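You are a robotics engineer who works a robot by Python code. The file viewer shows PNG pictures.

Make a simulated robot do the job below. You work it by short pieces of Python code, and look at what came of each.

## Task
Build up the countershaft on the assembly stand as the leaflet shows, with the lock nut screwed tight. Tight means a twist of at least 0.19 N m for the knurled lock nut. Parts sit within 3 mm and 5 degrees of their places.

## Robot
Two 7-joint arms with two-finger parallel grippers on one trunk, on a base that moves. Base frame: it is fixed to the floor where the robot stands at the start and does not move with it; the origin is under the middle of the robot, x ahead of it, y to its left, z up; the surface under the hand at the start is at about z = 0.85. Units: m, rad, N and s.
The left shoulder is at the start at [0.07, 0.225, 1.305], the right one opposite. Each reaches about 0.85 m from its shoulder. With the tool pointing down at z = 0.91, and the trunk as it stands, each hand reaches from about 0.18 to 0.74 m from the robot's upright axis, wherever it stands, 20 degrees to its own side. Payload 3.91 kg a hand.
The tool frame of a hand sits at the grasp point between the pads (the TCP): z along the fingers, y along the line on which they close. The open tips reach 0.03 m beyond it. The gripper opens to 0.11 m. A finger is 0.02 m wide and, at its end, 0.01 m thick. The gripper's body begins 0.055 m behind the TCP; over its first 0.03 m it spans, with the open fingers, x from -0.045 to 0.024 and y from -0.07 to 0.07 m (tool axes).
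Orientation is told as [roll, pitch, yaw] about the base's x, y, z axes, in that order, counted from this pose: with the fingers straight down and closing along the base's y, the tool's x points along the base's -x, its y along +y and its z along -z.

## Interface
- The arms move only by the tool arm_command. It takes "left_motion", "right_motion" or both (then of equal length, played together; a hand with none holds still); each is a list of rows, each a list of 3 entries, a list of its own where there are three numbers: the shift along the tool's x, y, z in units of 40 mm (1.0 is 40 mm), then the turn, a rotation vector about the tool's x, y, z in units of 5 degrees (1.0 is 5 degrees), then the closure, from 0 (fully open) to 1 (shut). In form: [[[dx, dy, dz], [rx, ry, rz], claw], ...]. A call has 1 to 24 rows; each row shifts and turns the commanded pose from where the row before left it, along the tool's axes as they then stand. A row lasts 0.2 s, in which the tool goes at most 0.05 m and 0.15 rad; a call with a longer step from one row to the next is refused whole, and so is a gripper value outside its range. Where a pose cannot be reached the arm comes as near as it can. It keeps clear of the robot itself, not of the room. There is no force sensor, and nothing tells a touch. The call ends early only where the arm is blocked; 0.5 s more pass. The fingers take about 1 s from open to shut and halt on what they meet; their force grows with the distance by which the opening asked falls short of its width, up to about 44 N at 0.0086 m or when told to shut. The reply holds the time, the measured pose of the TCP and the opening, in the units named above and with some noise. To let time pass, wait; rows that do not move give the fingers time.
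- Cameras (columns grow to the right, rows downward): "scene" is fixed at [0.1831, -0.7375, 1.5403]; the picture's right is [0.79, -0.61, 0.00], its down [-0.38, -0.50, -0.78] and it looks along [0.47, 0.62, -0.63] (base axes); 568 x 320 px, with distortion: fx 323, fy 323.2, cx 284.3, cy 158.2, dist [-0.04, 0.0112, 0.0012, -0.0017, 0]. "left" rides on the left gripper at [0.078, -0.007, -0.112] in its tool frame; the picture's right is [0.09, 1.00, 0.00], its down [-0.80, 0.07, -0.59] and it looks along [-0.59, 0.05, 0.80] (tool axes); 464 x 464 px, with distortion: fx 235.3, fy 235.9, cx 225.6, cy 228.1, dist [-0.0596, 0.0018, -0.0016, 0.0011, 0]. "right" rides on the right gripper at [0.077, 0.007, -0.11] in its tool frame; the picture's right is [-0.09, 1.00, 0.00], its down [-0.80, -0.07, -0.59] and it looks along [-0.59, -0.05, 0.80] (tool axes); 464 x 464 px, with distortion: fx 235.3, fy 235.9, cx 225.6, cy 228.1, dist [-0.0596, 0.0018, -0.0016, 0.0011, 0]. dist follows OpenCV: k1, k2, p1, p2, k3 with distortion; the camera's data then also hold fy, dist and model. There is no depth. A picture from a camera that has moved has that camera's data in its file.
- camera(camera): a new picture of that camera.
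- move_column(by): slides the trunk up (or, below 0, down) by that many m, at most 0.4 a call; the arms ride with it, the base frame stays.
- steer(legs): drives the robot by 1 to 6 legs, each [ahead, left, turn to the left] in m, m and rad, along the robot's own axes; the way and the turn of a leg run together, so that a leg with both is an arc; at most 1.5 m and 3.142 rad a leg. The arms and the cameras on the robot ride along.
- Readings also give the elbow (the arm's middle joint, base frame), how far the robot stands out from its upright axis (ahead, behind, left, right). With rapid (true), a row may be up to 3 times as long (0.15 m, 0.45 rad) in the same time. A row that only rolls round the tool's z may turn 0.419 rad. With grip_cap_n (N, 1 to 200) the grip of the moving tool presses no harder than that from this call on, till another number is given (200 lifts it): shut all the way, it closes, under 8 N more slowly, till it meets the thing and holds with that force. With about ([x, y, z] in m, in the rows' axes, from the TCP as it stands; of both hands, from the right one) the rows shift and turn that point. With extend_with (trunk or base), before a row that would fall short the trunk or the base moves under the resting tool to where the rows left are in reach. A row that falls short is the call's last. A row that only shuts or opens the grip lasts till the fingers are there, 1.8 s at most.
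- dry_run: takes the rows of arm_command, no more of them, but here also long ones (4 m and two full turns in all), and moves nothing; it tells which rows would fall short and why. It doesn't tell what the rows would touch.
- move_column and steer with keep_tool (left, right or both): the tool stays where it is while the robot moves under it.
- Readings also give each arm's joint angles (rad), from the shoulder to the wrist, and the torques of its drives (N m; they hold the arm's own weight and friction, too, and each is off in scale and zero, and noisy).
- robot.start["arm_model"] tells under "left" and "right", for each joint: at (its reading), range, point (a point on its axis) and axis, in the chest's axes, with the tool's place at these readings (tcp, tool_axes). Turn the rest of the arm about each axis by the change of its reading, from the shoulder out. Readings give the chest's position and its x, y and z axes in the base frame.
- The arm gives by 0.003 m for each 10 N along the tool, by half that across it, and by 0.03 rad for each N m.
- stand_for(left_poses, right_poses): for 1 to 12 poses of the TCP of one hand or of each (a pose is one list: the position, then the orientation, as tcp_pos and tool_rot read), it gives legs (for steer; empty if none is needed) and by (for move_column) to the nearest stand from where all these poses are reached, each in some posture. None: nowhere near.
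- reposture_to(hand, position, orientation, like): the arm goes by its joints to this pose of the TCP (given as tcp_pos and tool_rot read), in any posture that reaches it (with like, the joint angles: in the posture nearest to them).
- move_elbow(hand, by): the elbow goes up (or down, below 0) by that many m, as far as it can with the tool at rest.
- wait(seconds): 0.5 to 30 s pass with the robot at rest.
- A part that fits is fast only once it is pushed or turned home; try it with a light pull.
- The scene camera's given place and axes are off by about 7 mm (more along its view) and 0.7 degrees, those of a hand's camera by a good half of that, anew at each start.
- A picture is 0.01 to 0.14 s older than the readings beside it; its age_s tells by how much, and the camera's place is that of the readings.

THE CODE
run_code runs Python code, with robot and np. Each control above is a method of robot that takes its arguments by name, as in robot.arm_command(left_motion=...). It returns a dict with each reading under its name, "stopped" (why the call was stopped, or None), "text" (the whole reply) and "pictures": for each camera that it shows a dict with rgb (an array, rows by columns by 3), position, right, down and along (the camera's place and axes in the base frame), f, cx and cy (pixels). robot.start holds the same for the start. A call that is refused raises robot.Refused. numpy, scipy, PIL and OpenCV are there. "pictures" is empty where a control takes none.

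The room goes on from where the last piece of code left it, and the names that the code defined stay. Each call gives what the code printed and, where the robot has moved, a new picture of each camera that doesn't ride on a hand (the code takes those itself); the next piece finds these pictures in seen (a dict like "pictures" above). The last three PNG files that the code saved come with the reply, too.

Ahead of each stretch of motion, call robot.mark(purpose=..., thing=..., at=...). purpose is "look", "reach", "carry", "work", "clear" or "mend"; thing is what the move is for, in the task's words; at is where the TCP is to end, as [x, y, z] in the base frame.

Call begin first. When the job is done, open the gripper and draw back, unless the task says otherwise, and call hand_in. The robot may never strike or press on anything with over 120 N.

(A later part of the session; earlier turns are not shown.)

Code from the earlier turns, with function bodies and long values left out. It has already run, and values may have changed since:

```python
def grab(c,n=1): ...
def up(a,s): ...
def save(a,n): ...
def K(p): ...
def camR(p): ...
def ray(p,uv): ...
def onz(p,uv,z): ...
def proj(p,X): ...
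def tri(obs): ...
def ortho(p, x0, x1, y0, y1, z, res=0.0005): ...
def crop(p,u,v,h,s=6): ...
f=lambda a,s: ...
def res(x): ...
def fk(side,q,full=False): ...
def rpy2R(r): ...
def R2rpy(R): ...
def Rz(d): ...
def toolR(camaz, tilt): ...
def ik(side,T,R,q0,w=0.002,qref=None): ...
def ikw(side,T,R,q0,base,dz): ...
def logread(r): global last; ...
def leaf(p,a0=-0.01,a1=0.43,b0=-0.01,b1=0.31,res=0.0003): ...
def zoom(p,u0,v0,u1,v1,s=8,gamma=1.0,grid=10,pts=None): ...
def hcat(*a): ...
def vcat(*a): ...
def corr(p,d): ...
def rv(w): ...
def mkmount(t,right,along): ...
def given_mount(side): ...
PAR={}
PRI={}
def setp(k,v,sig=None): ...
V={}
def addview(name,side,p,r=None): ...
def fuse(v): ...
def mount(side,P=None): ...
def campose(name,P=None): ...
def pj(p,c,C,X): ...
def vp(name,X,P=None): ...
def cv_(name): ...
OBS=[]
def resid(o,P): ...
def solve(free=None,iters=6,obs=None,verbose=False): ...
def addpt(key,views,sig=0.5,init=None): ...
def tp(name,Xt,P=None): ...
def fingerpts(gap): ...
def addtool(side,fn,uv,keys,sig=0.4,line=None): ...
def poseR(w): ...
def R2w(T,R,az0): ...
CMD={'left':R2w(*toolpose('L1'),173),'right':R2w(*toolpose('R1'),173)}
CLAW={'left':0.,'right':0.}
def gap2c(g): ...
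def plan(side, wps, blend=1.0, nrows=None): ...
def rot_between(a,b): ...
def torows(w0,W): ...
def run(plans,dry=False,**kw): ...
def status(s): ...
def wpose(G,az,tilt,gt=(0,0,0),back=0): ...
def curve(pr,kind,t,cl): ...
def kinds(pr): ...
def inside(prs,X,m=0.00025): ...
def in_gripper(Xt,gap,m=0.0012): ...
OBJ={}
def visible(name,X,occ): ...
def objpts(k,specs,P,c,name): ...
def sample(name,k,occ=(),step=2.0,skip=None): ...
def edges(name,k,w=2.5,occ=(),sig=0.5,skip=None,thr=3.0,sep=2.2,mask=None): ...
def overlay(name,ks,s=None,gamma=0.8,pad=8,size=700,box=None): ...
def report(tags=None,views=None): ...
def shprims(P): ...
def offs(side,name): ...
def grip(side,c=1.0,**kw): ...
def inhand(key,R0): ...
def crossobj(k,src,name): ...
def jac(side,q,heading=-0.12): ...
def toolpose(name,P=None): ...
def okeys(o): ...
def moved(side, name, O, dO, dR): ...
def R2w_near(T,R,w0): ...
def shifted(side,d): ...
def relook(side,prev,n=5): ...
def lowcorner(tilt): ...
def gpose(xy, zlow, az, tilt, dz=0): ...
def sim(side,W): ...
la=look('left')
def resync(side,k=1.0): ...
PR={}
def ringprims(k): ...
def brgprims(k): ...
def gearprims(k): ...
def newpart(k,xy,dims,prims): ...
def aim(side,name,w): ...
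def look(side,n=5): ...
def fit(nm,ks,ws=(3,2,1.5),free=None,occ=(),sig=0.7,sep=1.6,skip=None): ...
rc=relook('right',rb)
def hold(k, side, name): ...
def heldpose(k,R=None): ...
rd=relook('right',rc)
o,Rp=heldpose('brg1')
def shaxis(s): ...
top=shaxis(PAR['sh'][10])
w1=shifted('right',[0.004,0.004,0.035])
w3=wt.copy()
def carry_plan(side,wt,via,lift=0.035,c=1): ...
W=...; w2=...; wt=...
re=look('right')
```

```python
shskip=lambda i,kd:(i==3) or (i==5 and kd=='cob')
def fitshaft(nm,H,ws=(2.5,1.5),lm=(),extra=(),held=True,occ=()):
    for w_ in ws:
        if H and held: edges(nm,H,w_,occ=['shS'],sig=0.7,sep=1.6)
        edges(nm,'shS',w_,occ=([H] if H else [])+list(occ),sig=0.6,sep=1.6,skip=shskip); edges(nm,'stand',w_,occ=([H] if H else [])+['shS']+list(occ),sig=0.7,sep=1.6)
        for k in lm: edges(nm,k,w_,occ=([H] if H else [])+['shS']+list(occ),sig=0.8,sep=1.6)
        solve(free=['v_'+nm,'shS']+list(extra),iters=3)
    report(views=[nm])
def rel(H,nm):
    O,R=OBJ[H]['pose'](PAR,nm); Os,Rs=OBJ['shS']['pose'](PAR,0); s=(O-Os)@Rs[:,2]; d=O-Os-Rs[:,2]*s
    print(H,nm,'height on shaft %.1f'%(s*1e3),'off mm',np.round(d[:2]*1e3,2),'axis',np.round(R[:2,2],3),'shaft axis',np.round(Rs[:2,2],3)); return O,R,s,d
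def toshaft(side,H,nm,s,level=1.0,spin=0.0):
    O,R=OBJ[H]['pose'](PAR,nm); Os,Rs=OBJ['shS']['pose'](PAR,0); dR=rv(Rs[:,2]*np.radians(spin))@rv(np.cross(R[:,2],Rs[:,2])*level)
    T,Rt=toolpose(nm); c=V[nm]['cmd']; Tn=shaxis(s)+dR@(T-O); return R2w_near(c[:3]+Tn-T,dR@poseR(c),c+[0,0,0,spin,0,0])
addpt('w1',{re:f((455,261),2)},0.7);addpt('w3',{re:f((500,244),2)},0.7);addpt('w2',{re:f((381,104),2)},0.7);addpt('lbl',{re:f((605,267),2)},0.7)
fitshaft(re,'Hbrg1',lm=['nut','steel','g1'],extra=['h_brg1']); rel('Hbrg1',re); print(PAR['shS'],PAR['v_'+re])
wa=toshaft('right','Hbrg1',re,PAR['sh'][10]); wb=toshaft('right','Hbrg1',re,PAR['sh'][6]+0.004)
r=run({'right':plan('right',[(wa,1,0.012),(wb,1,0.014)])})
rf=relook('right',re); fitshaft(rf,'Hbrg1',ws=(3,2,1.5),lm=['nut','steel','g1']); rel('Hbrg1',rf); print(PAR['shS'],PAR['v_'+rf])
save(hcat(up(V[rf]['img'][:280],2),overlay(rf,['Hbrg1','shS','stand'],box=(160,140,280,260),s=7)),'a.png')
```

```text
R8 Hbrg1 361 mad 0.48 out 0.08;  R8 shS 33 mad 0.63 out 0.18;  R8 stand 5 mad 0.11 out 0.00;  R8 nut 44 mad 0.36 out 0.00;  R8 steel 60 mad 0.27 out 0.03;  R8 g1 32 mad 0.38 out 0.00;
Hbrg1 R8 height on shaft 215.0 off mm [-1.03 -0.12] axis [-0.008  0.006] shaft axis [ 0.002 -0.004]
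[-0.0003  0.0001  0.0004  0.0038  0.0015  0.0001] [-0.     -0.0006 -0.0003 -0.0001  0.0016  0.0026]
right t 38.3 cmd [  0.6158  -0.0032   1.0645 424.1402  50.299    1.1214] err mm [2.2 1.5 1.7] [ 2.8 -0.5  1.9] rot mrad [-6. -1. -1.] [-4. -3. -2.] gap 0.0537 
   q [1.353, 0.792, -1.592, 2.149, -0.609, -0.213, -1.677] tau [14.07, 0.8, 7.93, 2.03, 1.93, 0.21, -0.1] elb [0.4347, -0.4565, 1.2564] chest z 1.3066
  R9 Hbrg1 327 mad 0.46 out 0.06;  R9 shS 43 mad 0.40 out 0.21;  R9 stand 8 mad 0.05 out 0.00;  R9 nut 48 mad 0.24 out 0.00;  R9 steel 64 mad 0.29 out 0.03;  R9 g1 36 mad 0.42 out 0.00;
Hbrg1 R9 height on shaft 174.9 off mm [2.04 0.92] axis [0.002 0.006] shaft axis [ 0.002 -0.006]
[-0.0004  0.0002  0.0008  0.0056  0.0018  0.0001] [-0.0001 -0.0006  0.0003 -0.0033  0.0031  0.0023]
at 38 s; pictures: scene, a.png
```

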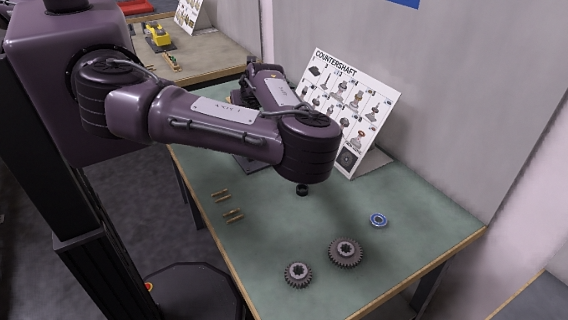

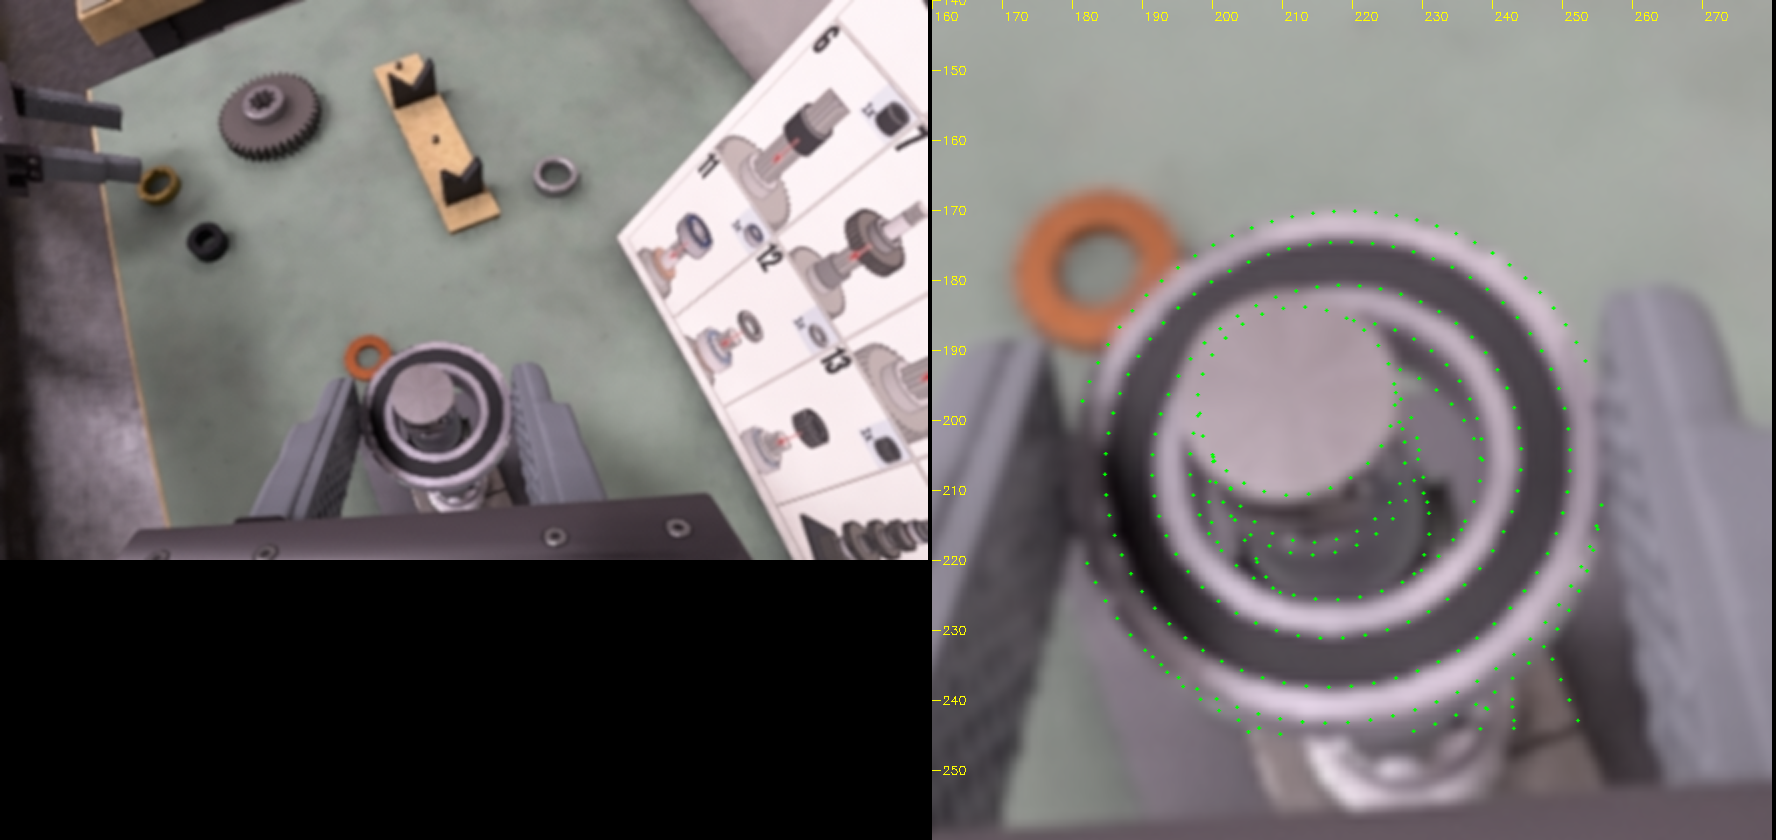

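```python
PAR['sh'][11]=.0099; PRI['sh']=(PAR['sh'].copy(),np.r_[np.ones(12)*.002])
OBS[:]=[o for o in OBS if not(o['view'] in('L0','L1') and o['tag']=='shV')]
for v in ('L0','L1'): edges(v,'shV',1.5,sig=0.7,sep=1.5,skip=lambda i,kd:i==3 or (i==5 and kd[0]=='s'))
for w_ in (2.5,1.5):
    for v in (re,rf):
        edges(v,'Hbrg1',w_,occ=['shS'],sig=0.7,sep=1.6); edges(v,'shS',w_,occ=['Hbrg1'],sig=0.5,sep=1.6,skip=shskip)
    sd=solve(iters=3)
report(views=[re,rf])
for k in ['sh','shS','d_brg1','h_brg1','tz','std','m_right','dq_right']: print(k,PAR[k],sd[k])
rel('Hbrg1',re);rel('Hbrg1',rf)
save(hcat(overlay(re,['Hbrg1','shS','stand'],box=(170,160,270,260),s=7),overlay(rf,['Hbrg1','shS','stand'],box=(170,160,270,260),s=7)),'a.png')
```

```text
R8 stand 5 mad 0.06 out 0.00;  R8 nut 44 mad 0.27 out 0.00;  R8 steel 60 mad 0.20 out 0.02;  R8 g1 32 mad 0.27 out 0.00;  R9 stand 8 mad 0.06 out 0.00;  R9 nut 48 mad 0.10 out 0.00;  R9 steel 64 mad 0.26 out 0.02;  R9 g1 36 mad 0.41 out 0.00;  R8 Hbrg1 369 mad 0.26 out 0.01;  R8 shS 36 mad 0.35 out 0.11;  R9 Hbrg1 324 mad 0.25 out 0.00;  R9 shS 64 mad 0.16 out 0.02;
sh [0.0106 0.0318 0.0393 0.02   0.0604 0.0151 0.1674 0.0135 0.1904 0.01   0.2072 0.01  ] [0.     0.0001 0.0001 0.0001 0.0001 0.     0.0004 0.0001 0.0007 0.0001 0.0004 0.0001]
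shS [-0.0001 -0.0001 -0.      0.0023 -0.0009 -0.    ] [0.0003 0.0005 0.0005 0.0037 0.0023 0.02  ]
d_brg1 [0.027  0.0152 0.0119 0.0238 0.0185] [0.0001 0.0001 0.0002 0.0001 0.0001]
h_brg1 [-0.0124 -0.0001  0.0319 -0.0001 -0.0082 -0.0045] [0.0004 0.0001 0.0006 0.006  0.0046 0.0082]
tz [0.8506] [0.0007]
std [0.06   0.8618 0.0301 0.8912 0.0133] [0.003  0.0007 0.0001 0.0007 0.    ]
m_right [ 0.0034  0.0076 -0.0113 -0.0051  0.0016  0.0004] [0.0003 0.0003 0.0005 0.0013 0.0013 0.0022]
dq_right [ 0.001  -0.0017  0.0006  0.0016 -0.0013 -0.0033  0.002 ] [0.0018 0.0022 0.0024 0.0018 0.002  0.0016 0.0027]
Hbrg1 R8 height on shaft 215.7 off mm [-0.33 -0.04] axis [-0.004  0.008] shaft axis [-0.001 -0.002]
Hbrg1 R9 height on shaft 175.2 off mm [ 2.31 -0.37] axis [0.004 0.005] shaft axis [-0.001 -0.002]
at 38 s; pictures: a.png
```

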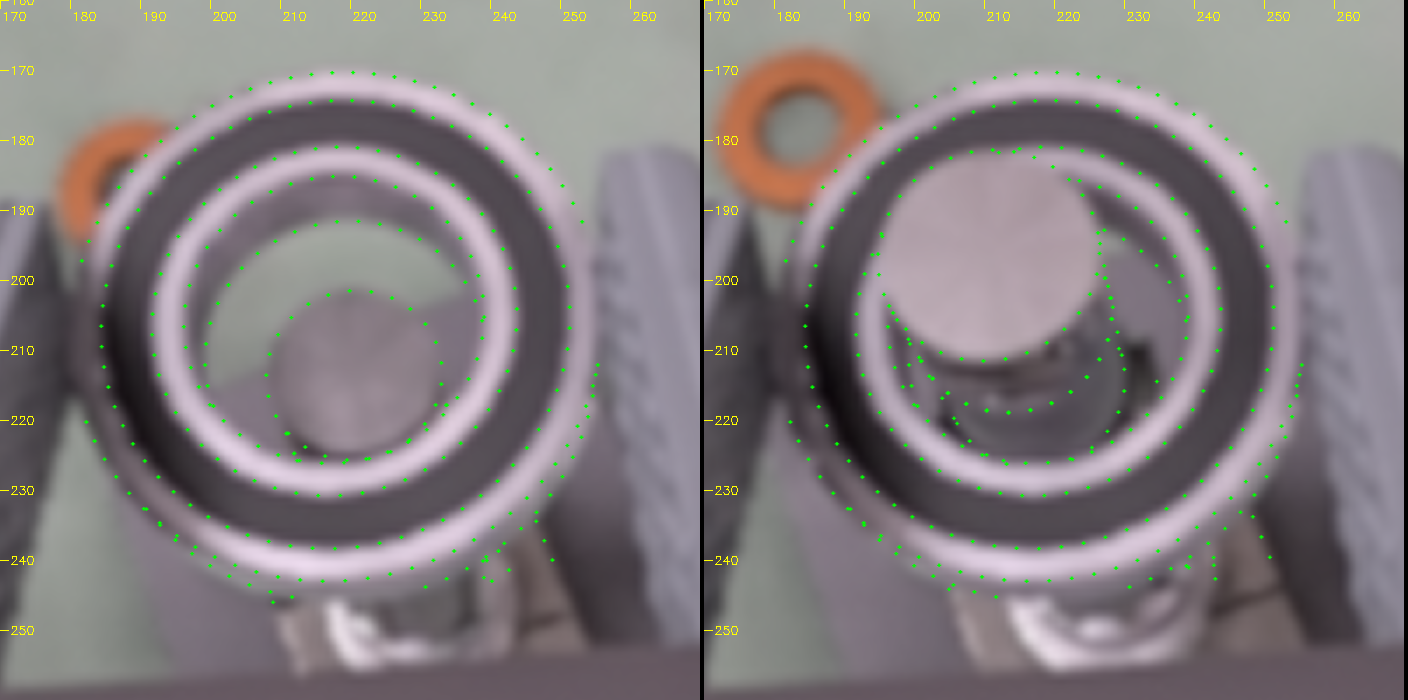

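```python
wa=toshaft('right','Hbrg1',rf,0.171); wb=toshaft('right','Hbrg1',rf,0.150)
r=run({'right':plan('right',[(wa,1,0.004),(wb,1,0.008)],blend=0.4)})
rg=relook('right',rf); fitshaft(rg,'Hbrg1',ws=(3,2,1.5),lm=['nut','steel','g1','copper']); O,R,s,d=rel('Hbrg1',rg); print(PAR['shS'],PAR['v_'+rg])
save(hcat(overlay(rg,['Hbrg1','shS','stand'],box=(160,130,280,260),s=7)),'a.png')
```

```text
right t 39.8 cmd [  0.6134  -0.0029   1.0392 424.2275  50.7821   1.0079] err mm [2.4 1.5 1.2] [ 1.7 -2.   1.3] rot mrad [-2.  4. -3.] [-1.  2. -3.] gap 0.0537 
   q [1.29, 0.796, -1.627, 2.128, -0.536, -0.232, -1.758] tau [14.29, -0.05, 8.26, 2.57, 1.77, 0.28, -0.08] elb [0.4326, -0.4566, 1.2441] chest z 1.3066
  R10 Hbrg1 258 mad 0.25 out 0.00;  R10 shS 85 mad 0.26 out 0.04;  R10 stand 12 mad 0.05 out 0.08;  R10 nut 48 mad 0.10 out 0.00;  R10 steel 60 mad 0.25 out 0.00;  R10 g1 35 mad 0.47 out 0.00;  R10 copper 23 mad 0.20 out 0.00;
Hbrg1 R10 height on shaft 150.7 off mm [-1.13 -0.67] axis [ 0.003 -0.007] shaft axis [-0.002 -0.001]
[ 0.0001 -0.0002 -0.0003  0.0011 -0.0023 -0.0001] [-0.0004 -0.0015  0.0009  0.0001  0.0002  0.0026]
at 40 s; pictures: scene, a.png
```

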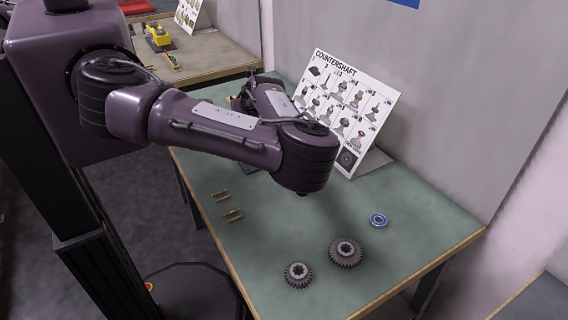

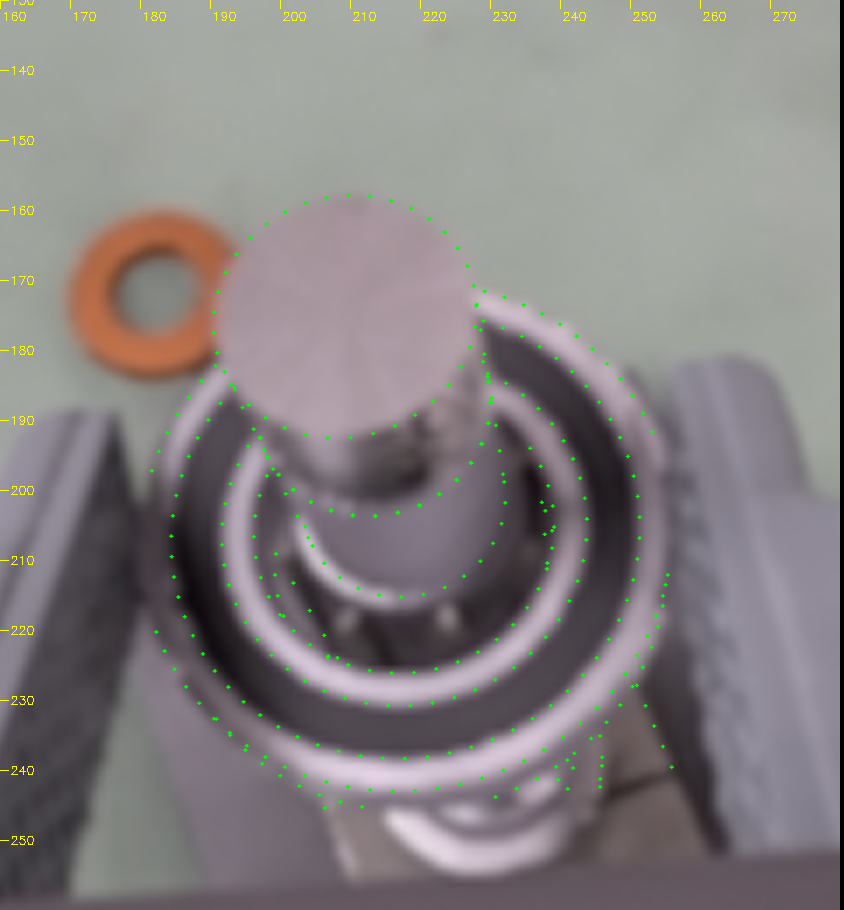

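```python
wa=toshaft('right','Hbrg1',rg,0.135,level=0.5); wb=toshaft('right','Hbrg1',rg,0.0645,level=0.5)
r=run({'right':plan('right',[(wa,1,0.012),(wb,1,0.016)],blend=0.4)})
rh=relook('right',rg); fitshaft(rh,'Hbrg1',ws=(4,3,2,1.5),lm=['nut','steel','g1','copper']); O,R,s,d=rel('Hbrg1',rh); print(PAR['shS'],PAR['v_'+rh])
save(hcat(up(V[rh]['img'][:280],2),overlay(rh,['Hbrg1','shS','stand'],box=(130,10,290,260),s=4)),'a.png')
```

```text
right t 41.6 cmd [  0.6146  -0.0021   0.953  424.4882  50.7103   0.6706] err mm [1.3 0.9 2. ] [ 3.2 -1.2 -0.7] rot mrad [ 3.  6. -2.] [ 3.  3. -2.] gap 0.0537 
   q [1.143, 0.742, -1.749, 1.969, -0.332, -0.229, -1.976] tau [13.7, 0.88, 7.34, 3.98, 1.72, 0.44, -0.1] elb [0.4306, -0.4435, 1.206] chest z 1.3064
  R11 Hbrg1 227 mad 0.27 out 0.01;  R11 shS 144 mad 0.31 out 0.15;  R11 stand 7 mad 0.36 out 0.00;  R11 nut 60 mad 0.18 out 0.00;  R11 steel 79 mad 0.29 out 0.01;  R11 g1 5 mad 0.93 out 0.40;  R11 copper 13 mad 0.61 out 0.15;
Hbrg1 R11 height on shaft 64.2 off mm [0.59 0.96] axis [ 0.002 -0.007] shaft axis [0.001 0.006]
[-0.0004 -0.0012 -0.0012 -0.0058  0.0007  0.0001] [-0.0003 -0.0018  0.0002 -0.0014 -0.0007  0.0022]
at 42 s; pictures: scene, a.png
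```

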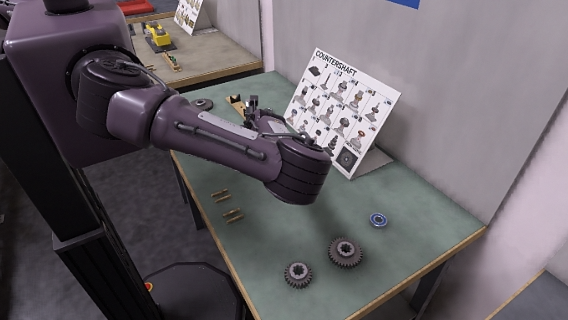

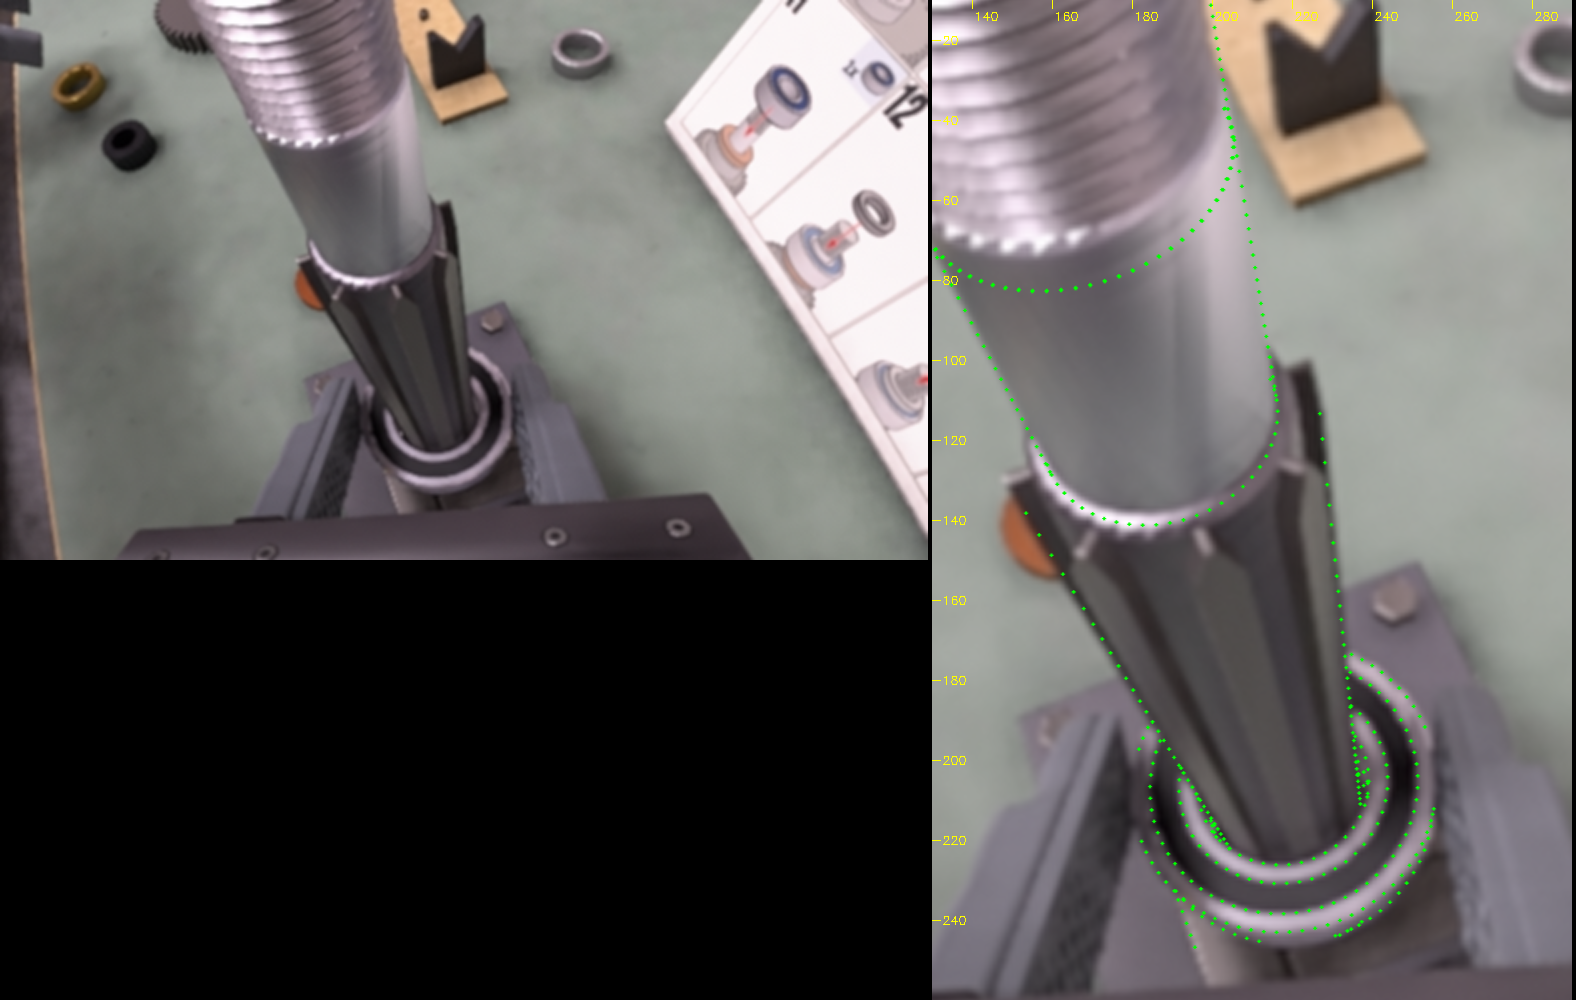

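```python
PAR['sh'][8]=.1928; PRI['sh']=(PAR['sh'].copy(),np.ones(12)*.002)
shskip=lambda i,kd:(i==3) or (i==5 and kd in('cob','s+','s-'))
for v in (re,rf,rg): edges(v,'shS',1.5,occ=['Hbrg1'],sig=0.5,sep=1.6,skip=shskip)
fitshaft(rh,'Hbrg1',ws=(3,2,1.5),lm=['nut','steel','brass'],extra=['sh']); O,R,s,d=rel('Hbrg1',rh); print(PAR['shS'],PAR['sh'])
def force(side,r1,r0):
    J=jac(side,r1[side+'_joint angles']); dt=np.array(r1[side+'_joint torques'])-np.array(r0[side+'_joint torques'])
    F=np.linalg.lstsq(J[:3].T,-dt,rcond=None)[0]; print('force on hand (N)',np.round(F,1)); return F
r0=last
wa=toshaft('right','Hbrg1',rh,0.062,level=0.5); wb=toshaft('right','Hbrg1',rh,0.053,level=0.5)
r=run({'right':plan('right',[(wa,1,0.003),(wb,1,0.004)],blend=0.3)}); force('right',r,r0)
ri=relook('right',rh); fitshaft(ri,'Hbrg1',ws=(4,3,2,1.5),lm=['nut','steel','brass']); O,R,s,d=rel('Hbrg1',ri); print(PAR['shS'])
save(hcat(overlay(rh,['Hbrg1','shS','stand'],box=(130,10,290,260),s=4),overlay(ri,['Hbrg1','shS','stand'],box=(130,10,290,260),s=4)),'a.png')
```

```text
R11 g1 5 mad 0.84 out 0.20;  R11 copper 13 mad 0.81 out 0.23;  R11 Hbrg1 228 mad 0.27 out 0.01;  R11 shS 149 mad 0.32 out 0.08;  R11 stand 8 mad 0.44 out 0.00;  R11 nut 60 mad 0.21 out 0.02;  R11 steel 80 mad 0.24 out 0.01;  R11 brass 66 mad 0.36 out 0.18;
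Hbrg1 R11 height on shaft 63.5 off mm [0.33 1.38] axis [ 0.003 -0.007] shaft axis [-0.002  0.003]
[ 0.0001 -0.0008 -0.0006 -0.0026 -0.0017 -0.0001] [0.0106 0.0318 0.0393 0.02   0.0604 0.0151 0.1673 0.0135 0.1929 0.0099 0.2071 0.01  ]
right t 42.6 cmd [  0.6143  -0.0034   0.9425 424.7885  50.524    0.2819] err mm [2.6 2.9 1. ] [ 4.  -1.9 -0.3] rot mrad [1. 7. 1.] [ 4.  4. -1.] gap 0.0537 
   q [1.127, 0.737, -1.759, 1.948, -0.312, -0.223, -2.002] tau [14.98, 1.49, 7.68, 3.12, 1.55, -0.2, -0.03] elb [0.4292, -0.4428, 1.2022] chest z 1.3069
force on hand (N) [-1.7  1.1 -0.3]
  R12 Hbrg1 230 mad 0.26 out 0.02;  R12 shS 62 mad 0.71 out 0.19;  R12 stand 13 mad 0.17 out 0.08;  R12 nut 61 mad 0.25 out 0.03;  R12 steel 80 mad 0.20 out 0.01;  R12 brass 69 mad 0.37 out 0.09;
Hbrg1 R12 height on shaft 53.2 off mm [0.6  0.11] axis [ 0.    -0.003] shaft axis [-0.002  0.003]
[ 0.0002 -0.0008 -0.0006 -0.0027 -0.0021 -0.0003]
at 43 s; pictures: scene, a.png
```

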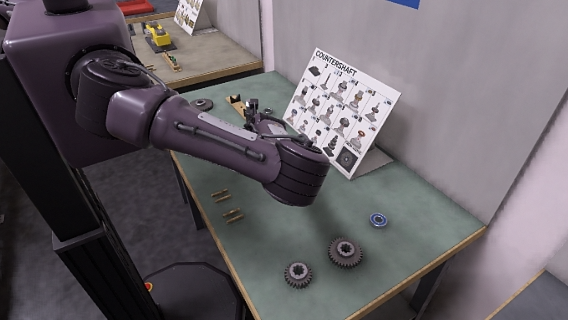

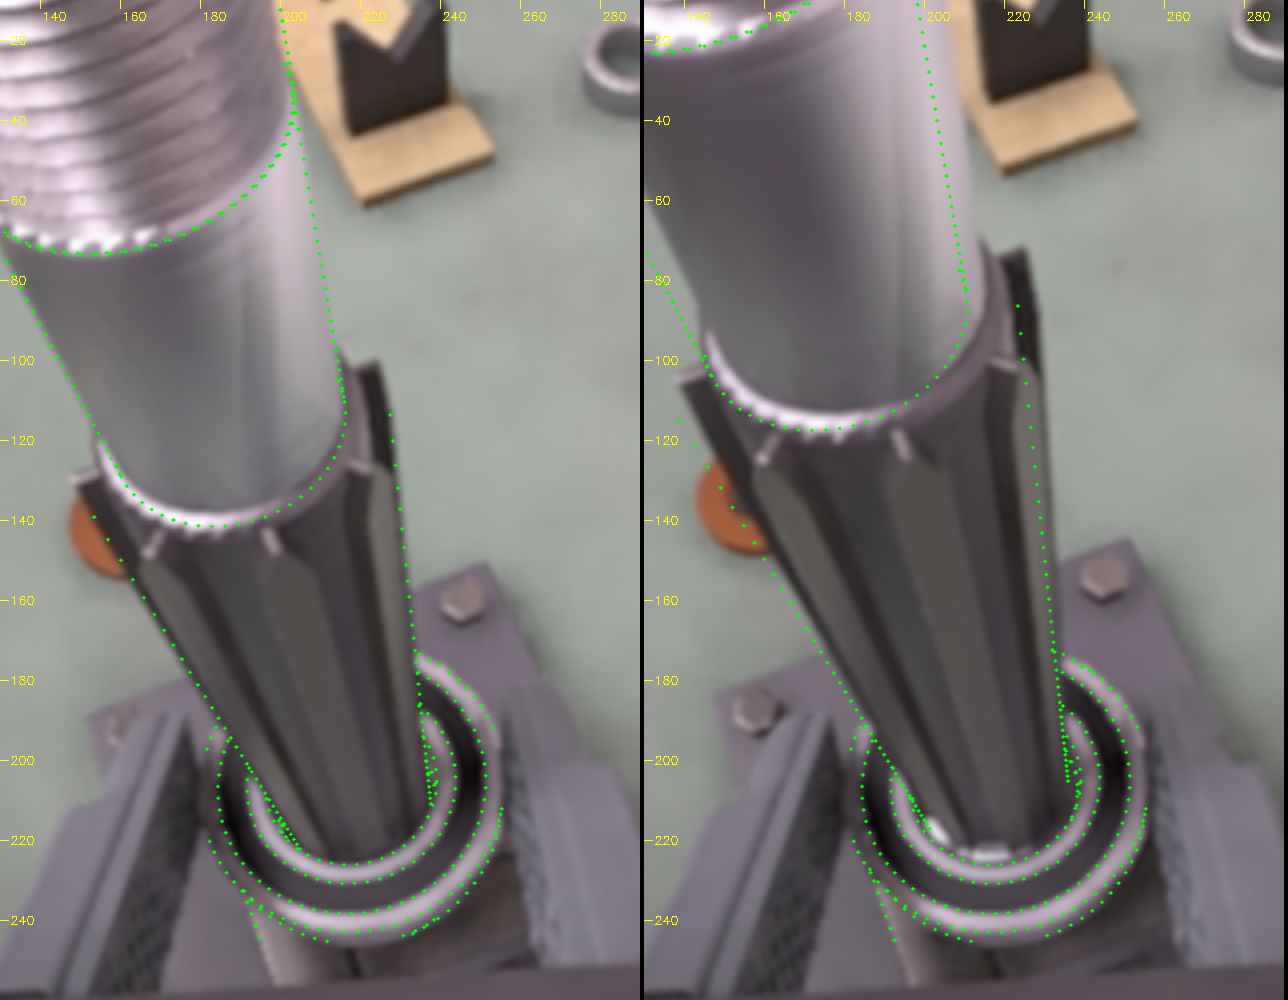

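```python
robot.mark(purpose='work',thing='big bearing',at=list(CMD['right'][:3]-[0,0,0.014]))
r0=last
r=run({'right':plan('right',[(shifted('right',[0.0003,0,-0.0165]),1,0.005)])}); force('right',r,r0)
rj=relook('right',ri); 
def fitlm(nm,lm,H=None,ws=(5,3,2,1.5),extra=(),occ=()):
    for w_ in ws:
        for k in lm: edges(nm,k,w_,occ=([H] if H else [])+['shS']+list(occ),sig=0.8,sep=1.6)
        if H: edges(nm,H,w_,occ=['shS'],sig=0.7,sep=1.6)
        solve(free=['v_'+nm]+list(extra),iters=3)
    report(views=[nm])
fitlm(rj,['nut','steel','brass','copper'],'Hbrg1'); O,R,s,d=rel('Hbrg1',rj)
save(hcat(up(V[rj]['img'][:280],2),overlay(rj,['Hbrg1','shS','stand'],box=(150,130,290,260),s=6)),'a.png')
```

```text
right t 43.8 cmd [  0.6146  -0.0034   0.926  424.7885  50.524    0.2819] err mm [1.3 1.9 6.3] [ 1.6 -3.6  5.2] rot mrad [ 6. -0.  0.] [ 6. -4.  2.] gap 0.0537 
   q [1.103, 0.724, -1.77, 1.918, -0.283, -0.218, -2.032] tau [11.24, 2.21, 4.29, 0.75, 0.58, -0.44, -0.07] elb [0.4285, -0.4396, 1.196] chest z 1.3074
force on hand (N) [-1.3 -2.1 10.4]
  R13 nut 63 mad 0.20 out 0.00;  R13 steel 60 mad 0.16 out 0.00;  R13 brass 70 mad 0.45 out 0.09;  R13 copper 14 mad 0.16 out 0.00;  R13 Hbrg1 216 mad 0.26 out 0.02;
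Hbrg1 R13 height on shaft 40.6 off mm [ 0.75 -0.06] axis [-0.008 -0.011] shaft axis [-0.002  0.003]
at 44 s; pictures: scene, a.png
```

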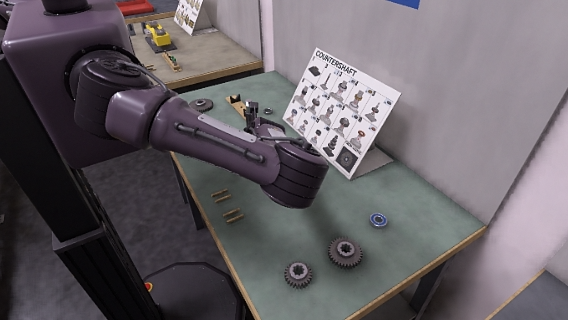

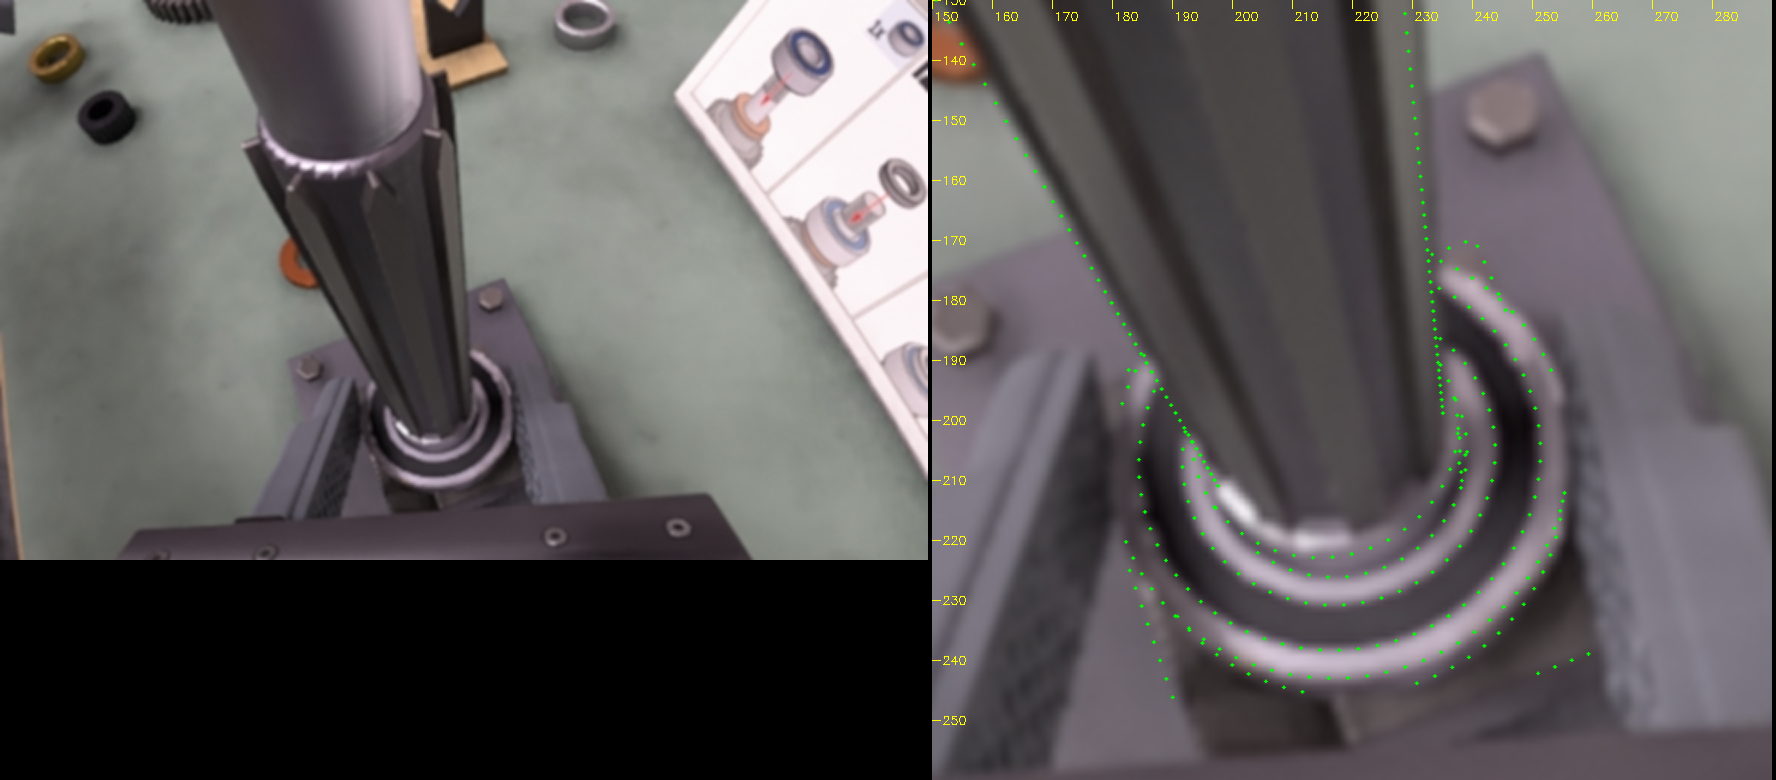

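```python
r=run({'right':plan('right',[(shifted('right',[0,0,-0.007]),1,0.004)])}); force('right',r,r0)
rk=relook('right',rj); PAR['v_'+rk][:]=PAR['v_'+rj]
fitlm(rk,['nut','steel','brass','copper'],'Hbrg1'); O,R,s,d=rel('Hbrg1',rk)
save(hcat(zoom(V[rj]['p'],110,40,300,260,4,0.7),zoom(V[rk]['p'],110,40,300,260,4,0.7)),'a.png')
```

```text
right t 44.6 cmd [  0.6146  -0.0034   0.919  424.7885  50.524    0.2819] err mm [ 1.   1.7 12.9] [ 0.4 -5.3 10.8] rot mrad [ 20. -11.   1.] [ 21. -13.  -2.] gap 0.0537 
   q [1.093, 0.728, -1.772, 1.915, -0.26, -0.208, -2.049] tau [6.66, 3.16, -0.72, -1.89, -1.67, -1.2, -0.09] elb [0.4274, -0.4421, 1.1938] chest z 1.3069
force on hand (N) [-1.2 -3.4 23.1]
  R14 nut 63 mad 0.19 out 0.02;  R14 steel 76 mad 0.23 out 0.01;  R14 brass 67 mad 0.57 out 0.01;  R14 copper 17 mad 0.07 out 0.00;  R14 Hbrg1 221 mad 0.21 out 0.01;
Hbrg1 R14 height on shaft 39.9 off mm [0.95 0.05] axis [-0.018 -0.027] shaft axis [-0.002  0.003]
at 45 s; pictures: scene, a.png
```

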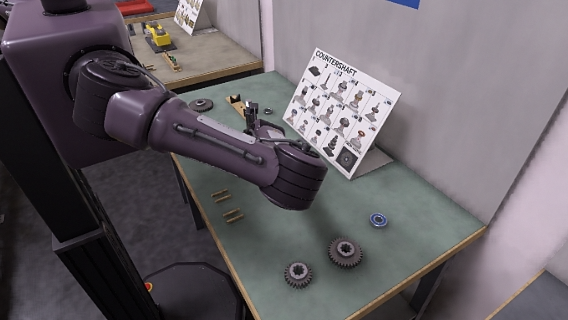

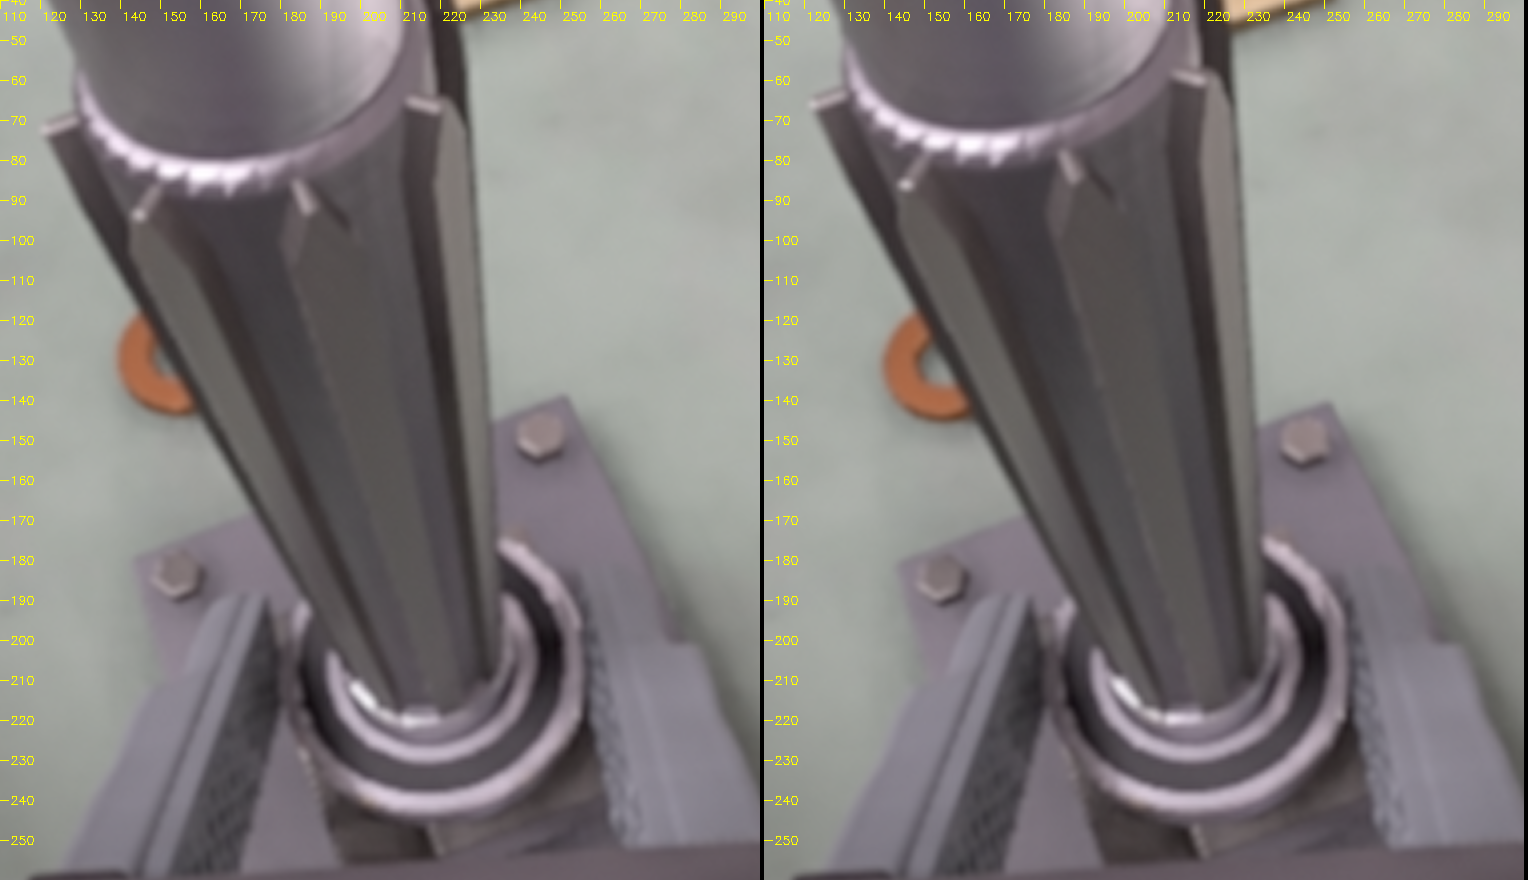

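```python
def onshaft(k,s0,yaw=0):
    setp('s_'+k,[s0,0,0],[.002,.0004,.0004])
    def pose(P,v,k=k):
        O,R=OBJ['shS']['pose'](P,v); return O+R[:,2]*P['s_'+k][0]+np.r_[P['s_'+k][1:],0],R
    OBJ['S'+k]=dict(pose=pose,prims=PR[k],keys=['s_'+k,'d_'+k,'shS','st','std'])
onshaft('brg1',0.0395)
def release(side,up,gap):
    w=shifted(side,[0,0,up]); rows=[np.r_[w,CLAW[side]]] if up>0.0015 else []
    return run({side:np.array(rows+[np.r_[w,gap2c(gap)]])})
def backoff(side,d=0.05,up=0.012):
    a=np.radians(CMD[side][3]); return shifted(side,[-d*np.cos(a),-d*np.sin(a),up])
robot.mark(purpose='clear',thing='big bearing',at=list(backoff('right')[:3]))
release('right',0.011,0.072)
tz=PAR['tz'][0]
WR=plan('right',[(backoff('right',0.06,0.02),None,0.025),(gpose(PAR['x_black'],tz+.003,420,50,0.055),gap2c(0.062),0.04)],blend=1.0)
wl=aim('left',la,gpose(PAR['x_brass'],tz+.002,0,50))
WL=plan('left',[(wl,gap2c(0.058),0.015)],nrows=len(WR))
print(run({'left':WL,'right':WR},dry=True))
robot.mark(purpose='reach',thing='brass ring',at=list(wl[:3]))
r=run({'left':WL,'right':WR})
lb=relook('left',la); rl=look('right')
fit(lb,['brass','nut','g1'],ws=(4,2,1.5)); fit(rl,['black'],ws=(5,3,1.5))
def corner(nm,k,tilt):
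    T,R=toolpose(nm); d=T+R@lowcorner(tilt)-np.r_[PAR['x_'+k],PAR['tz']]; print('corner mm',np.round(d*1e3,1)); return d
corner(lb,'brass',50)
save(hcat(overlay(lb,['brass'],box=(140,130,320,260),s=5),up(V[rl]['img'][:280],2)),'a.png')
```

```text
right t 45.7 cmd [  0.6146  -0.0034   0.93   424.7885  50.524    0.2819] err mm [2.7 1.5 1.9] [ 4.5 -2.8  0.5] rot mrad [-0.  4. -1.] [-0.  4. -1.] gap 0.0716 
   q [1.105, 0.723, -1.766, 1.918, -0.295, -0.22, -2.026] tau [14.23, 0.75, 6.91, 4.33, 1.33, 0.25, -0.04] elb [0.4275, -0.4375, 1.1982] chest z 1.3053
every row is in reach
left t 48.9 cmd [ 0.4899  0.4294  0.879  -0.1271 49.9896  0.2483] err mm [ 3.   0.9 -0.7] [ 2.5 -1.1 -3. ] rot mrad [-1.  4.  2.] [-5.  5.  1.] gap 0.0584 
   q [1.028, 1.803, -2.58, 2.019, 0.853, -0.164, -1.866] tau [0.13, 4.39, 3.17, 0.71, 2.08, 0.44, 0.32] elb [0.274, 0.5144, 1.3202] chest z 1.3068
right t 48.9 cmd [  0.6363  -0.2351   0.9351 420.      50.       0.    ] err mm [3.  1.3 0.2] [ 3.8 -2.1 -0.1] rot mrad [-3.  3.  2.] [-1.  0.  2.] gap 0.0618 
   q [1.168, 1.234, -1.768, 1.862, -0.337, 0.239, -2.194] tau [11.63, 3.76, 7.07, 2.72, 1.27, 0.45, -0.06] elb [0.3142, -0.5199, 1.2577] chest z 1.3068
  L11 brass 159 mad 0.24 out 0.00;  L11 nut 139 mad 0.27 out 0.00;  L11 g1 96 mad 0.32 out 0.14;
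  R15 black 110 mad 0.23 out 0.01;
corner mm [1.9 0.  1.3]
at 49 s; pictures: scene, a.png
```

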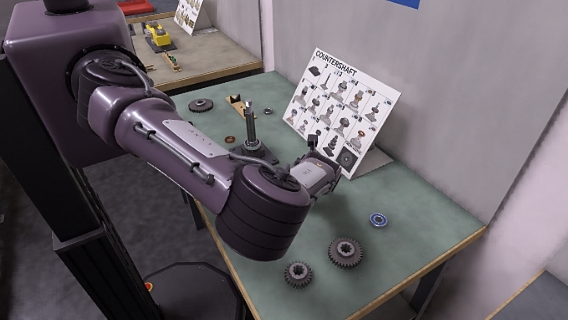

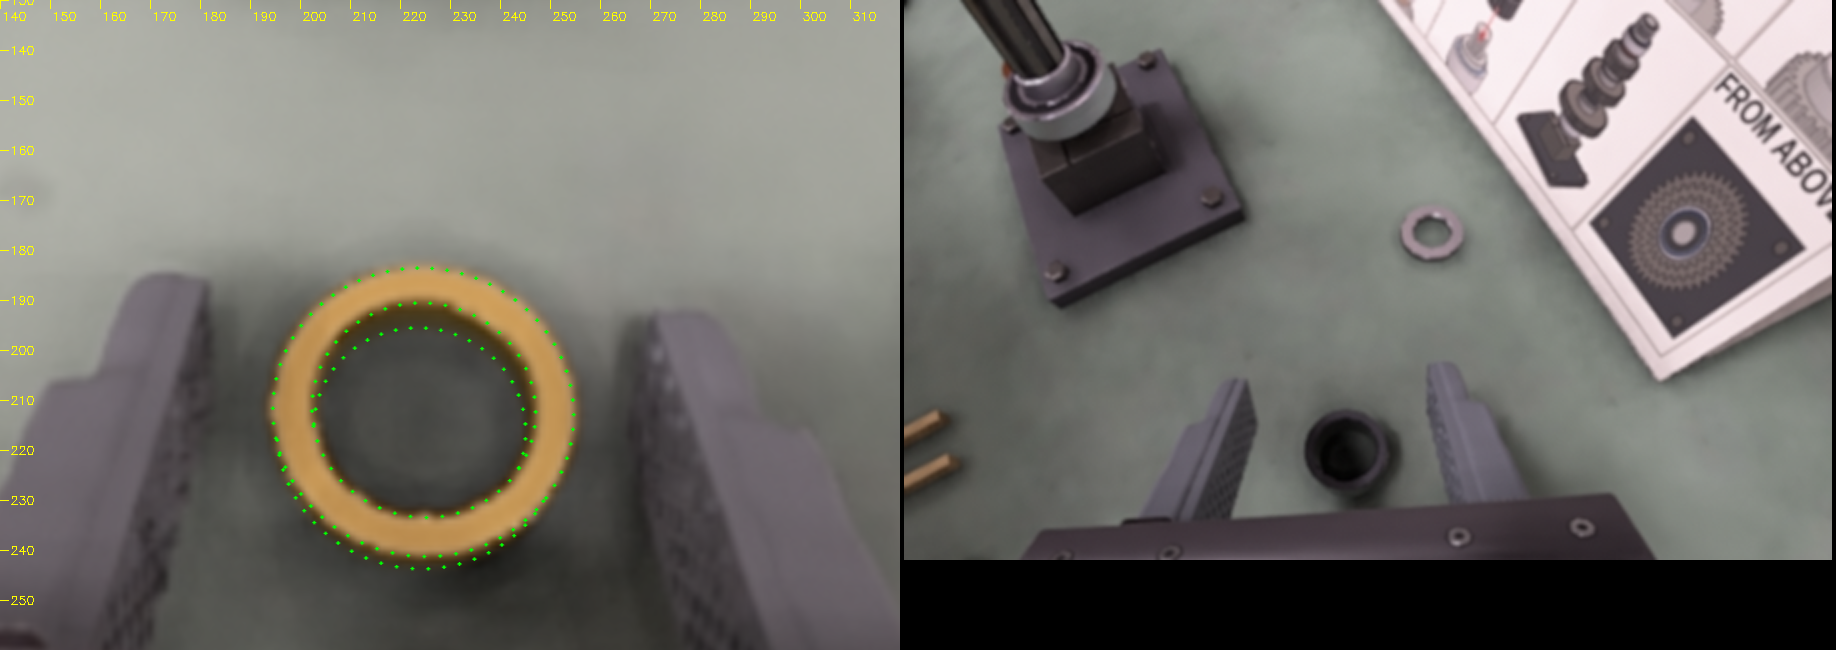

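```python
def take(side,k,prev,shift=(0,0,0),**kw):
    w=shifted(side,shift); rows=([np.r_[w,CLAW[side]]] if np.linalg.norm(shift)>0.0004 else [])+[np.r_[w,1.0]]
    run({side:np.array(rows)},**kw); nm=relook(side,prev); hold(k,side,nm); fit(nm,['H'+k],ws=(4,2,1.5),free=['h_'+k])
    o,Rp=heldpose(k); print('in hand',o,'axis',toolpose(nm)[1]@Rp[:,2]); return nm,o
def above(side,nm,o,az,tilt,h=0.010):
    wt=wpose(shaxis(PAR['sh'][10]+h),az,tilt,o); wt[:3]+=V[nm]['cmd'][:3]-toolpose(nm)[0]; return wt
lc,o=take('left','brass',lb,(-0.0012,0,0.0003))
wt=above('left',lc,o,-70,50); w2=wt.copy(); w2[:3]+=[0.003,0.085,0.016]
W=carry_plan('left',wt,[[0.61,0.28,1.0,-45,50,0],w2]); t=run({'left':W},dry=True); print(len(W),t)
print(np.round(sim('left',W)[::3],2))
if t.startswith('every') and abs(last['left_finger_gap']-0.040)<0.003:
    robot.mark(purpose='carry',thing='brass ring',at=list(wpose(shaxis(0.052),-70,50,o)[:3]))
    r=run({'left':W}); ld=look('left')
    save(hcat(up(V[ld]['img'][:280],2),overlay(ld,['Hbrass','shS','stand'],box=(165,145,285,265),s=7)),'a.png')
```

```text
left t 50.3 cmd [ 0.4887  0.4294  0.8793 -0.1271 49.9896  0.2483] err mm [ 2.4  0.8 -0.8] [ 1.4 -1.  -1. ] rot mrad [4. 1. 3.] [-0.  4.  1.] gap 0.0406 
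   q [0.967, 1.791, -2.539, 2.025, 0.88, -0.171, -1.864] tau [-0.82, 5.56, 2.56, 0.74, 1.37, 0.33, 0.28] elb [0.2797, 0.5155, 1.325] chest z 1.3051
  L12 Hbrass 145 mad 0.22 out 0.00;
in hand [-0.0111 -0.0001  0.0312] axis [-0.0018 -0.0007  1.    ]
17 every row is in reach
[[ 0.36  1.74 -2.02  2.05  0.99 -0.22 -1.81  0.    0.31  0.51  1.33]
 [-0.01  1.94 -1.49  2.22  0.79 -0.09 -1.87  0.    0.33  0.5   1.39]
 [ 0.05  2.03 -1.14  2.28  0.39  0.09 -1.89  0.    0.33  0.49  1.42]
 [ 0.3   1.96 -0.89  2.37 -0.09  0.18 -1.87  0.    0.31  0.5   1.4 ]
 [ 0.51  1.59 -0.61  2.4  -0.65  0.15 -1.78  0.    0.35  0.51  1.31]
 [ 0.82  1.19 -0.84  2.37 -0.89 -0.1  -1.69  0.    0.43  0.47  1.23]]
left t 54.2 cmd [  0.6141   0.0278   1.1065 -70.      50.       0.    ] err mm [ 2.  -0.1  0.3] [-0.2 -0.5 -1.1] rot mrad [-3.  2.  2.] [-1.  5.  1.] gap 0.0406 
   q [1.031, 1.255, -1.1, 2.381, -0.775, -0.084, -1.686] tau [9.33, 2.06, 10.9, 0.08, 2.27, 0.37, 0.23] elb [0.4269, 0.4823, 1.2542] chest z 1.3047
at 54 s; pictures: scene, a.png
```

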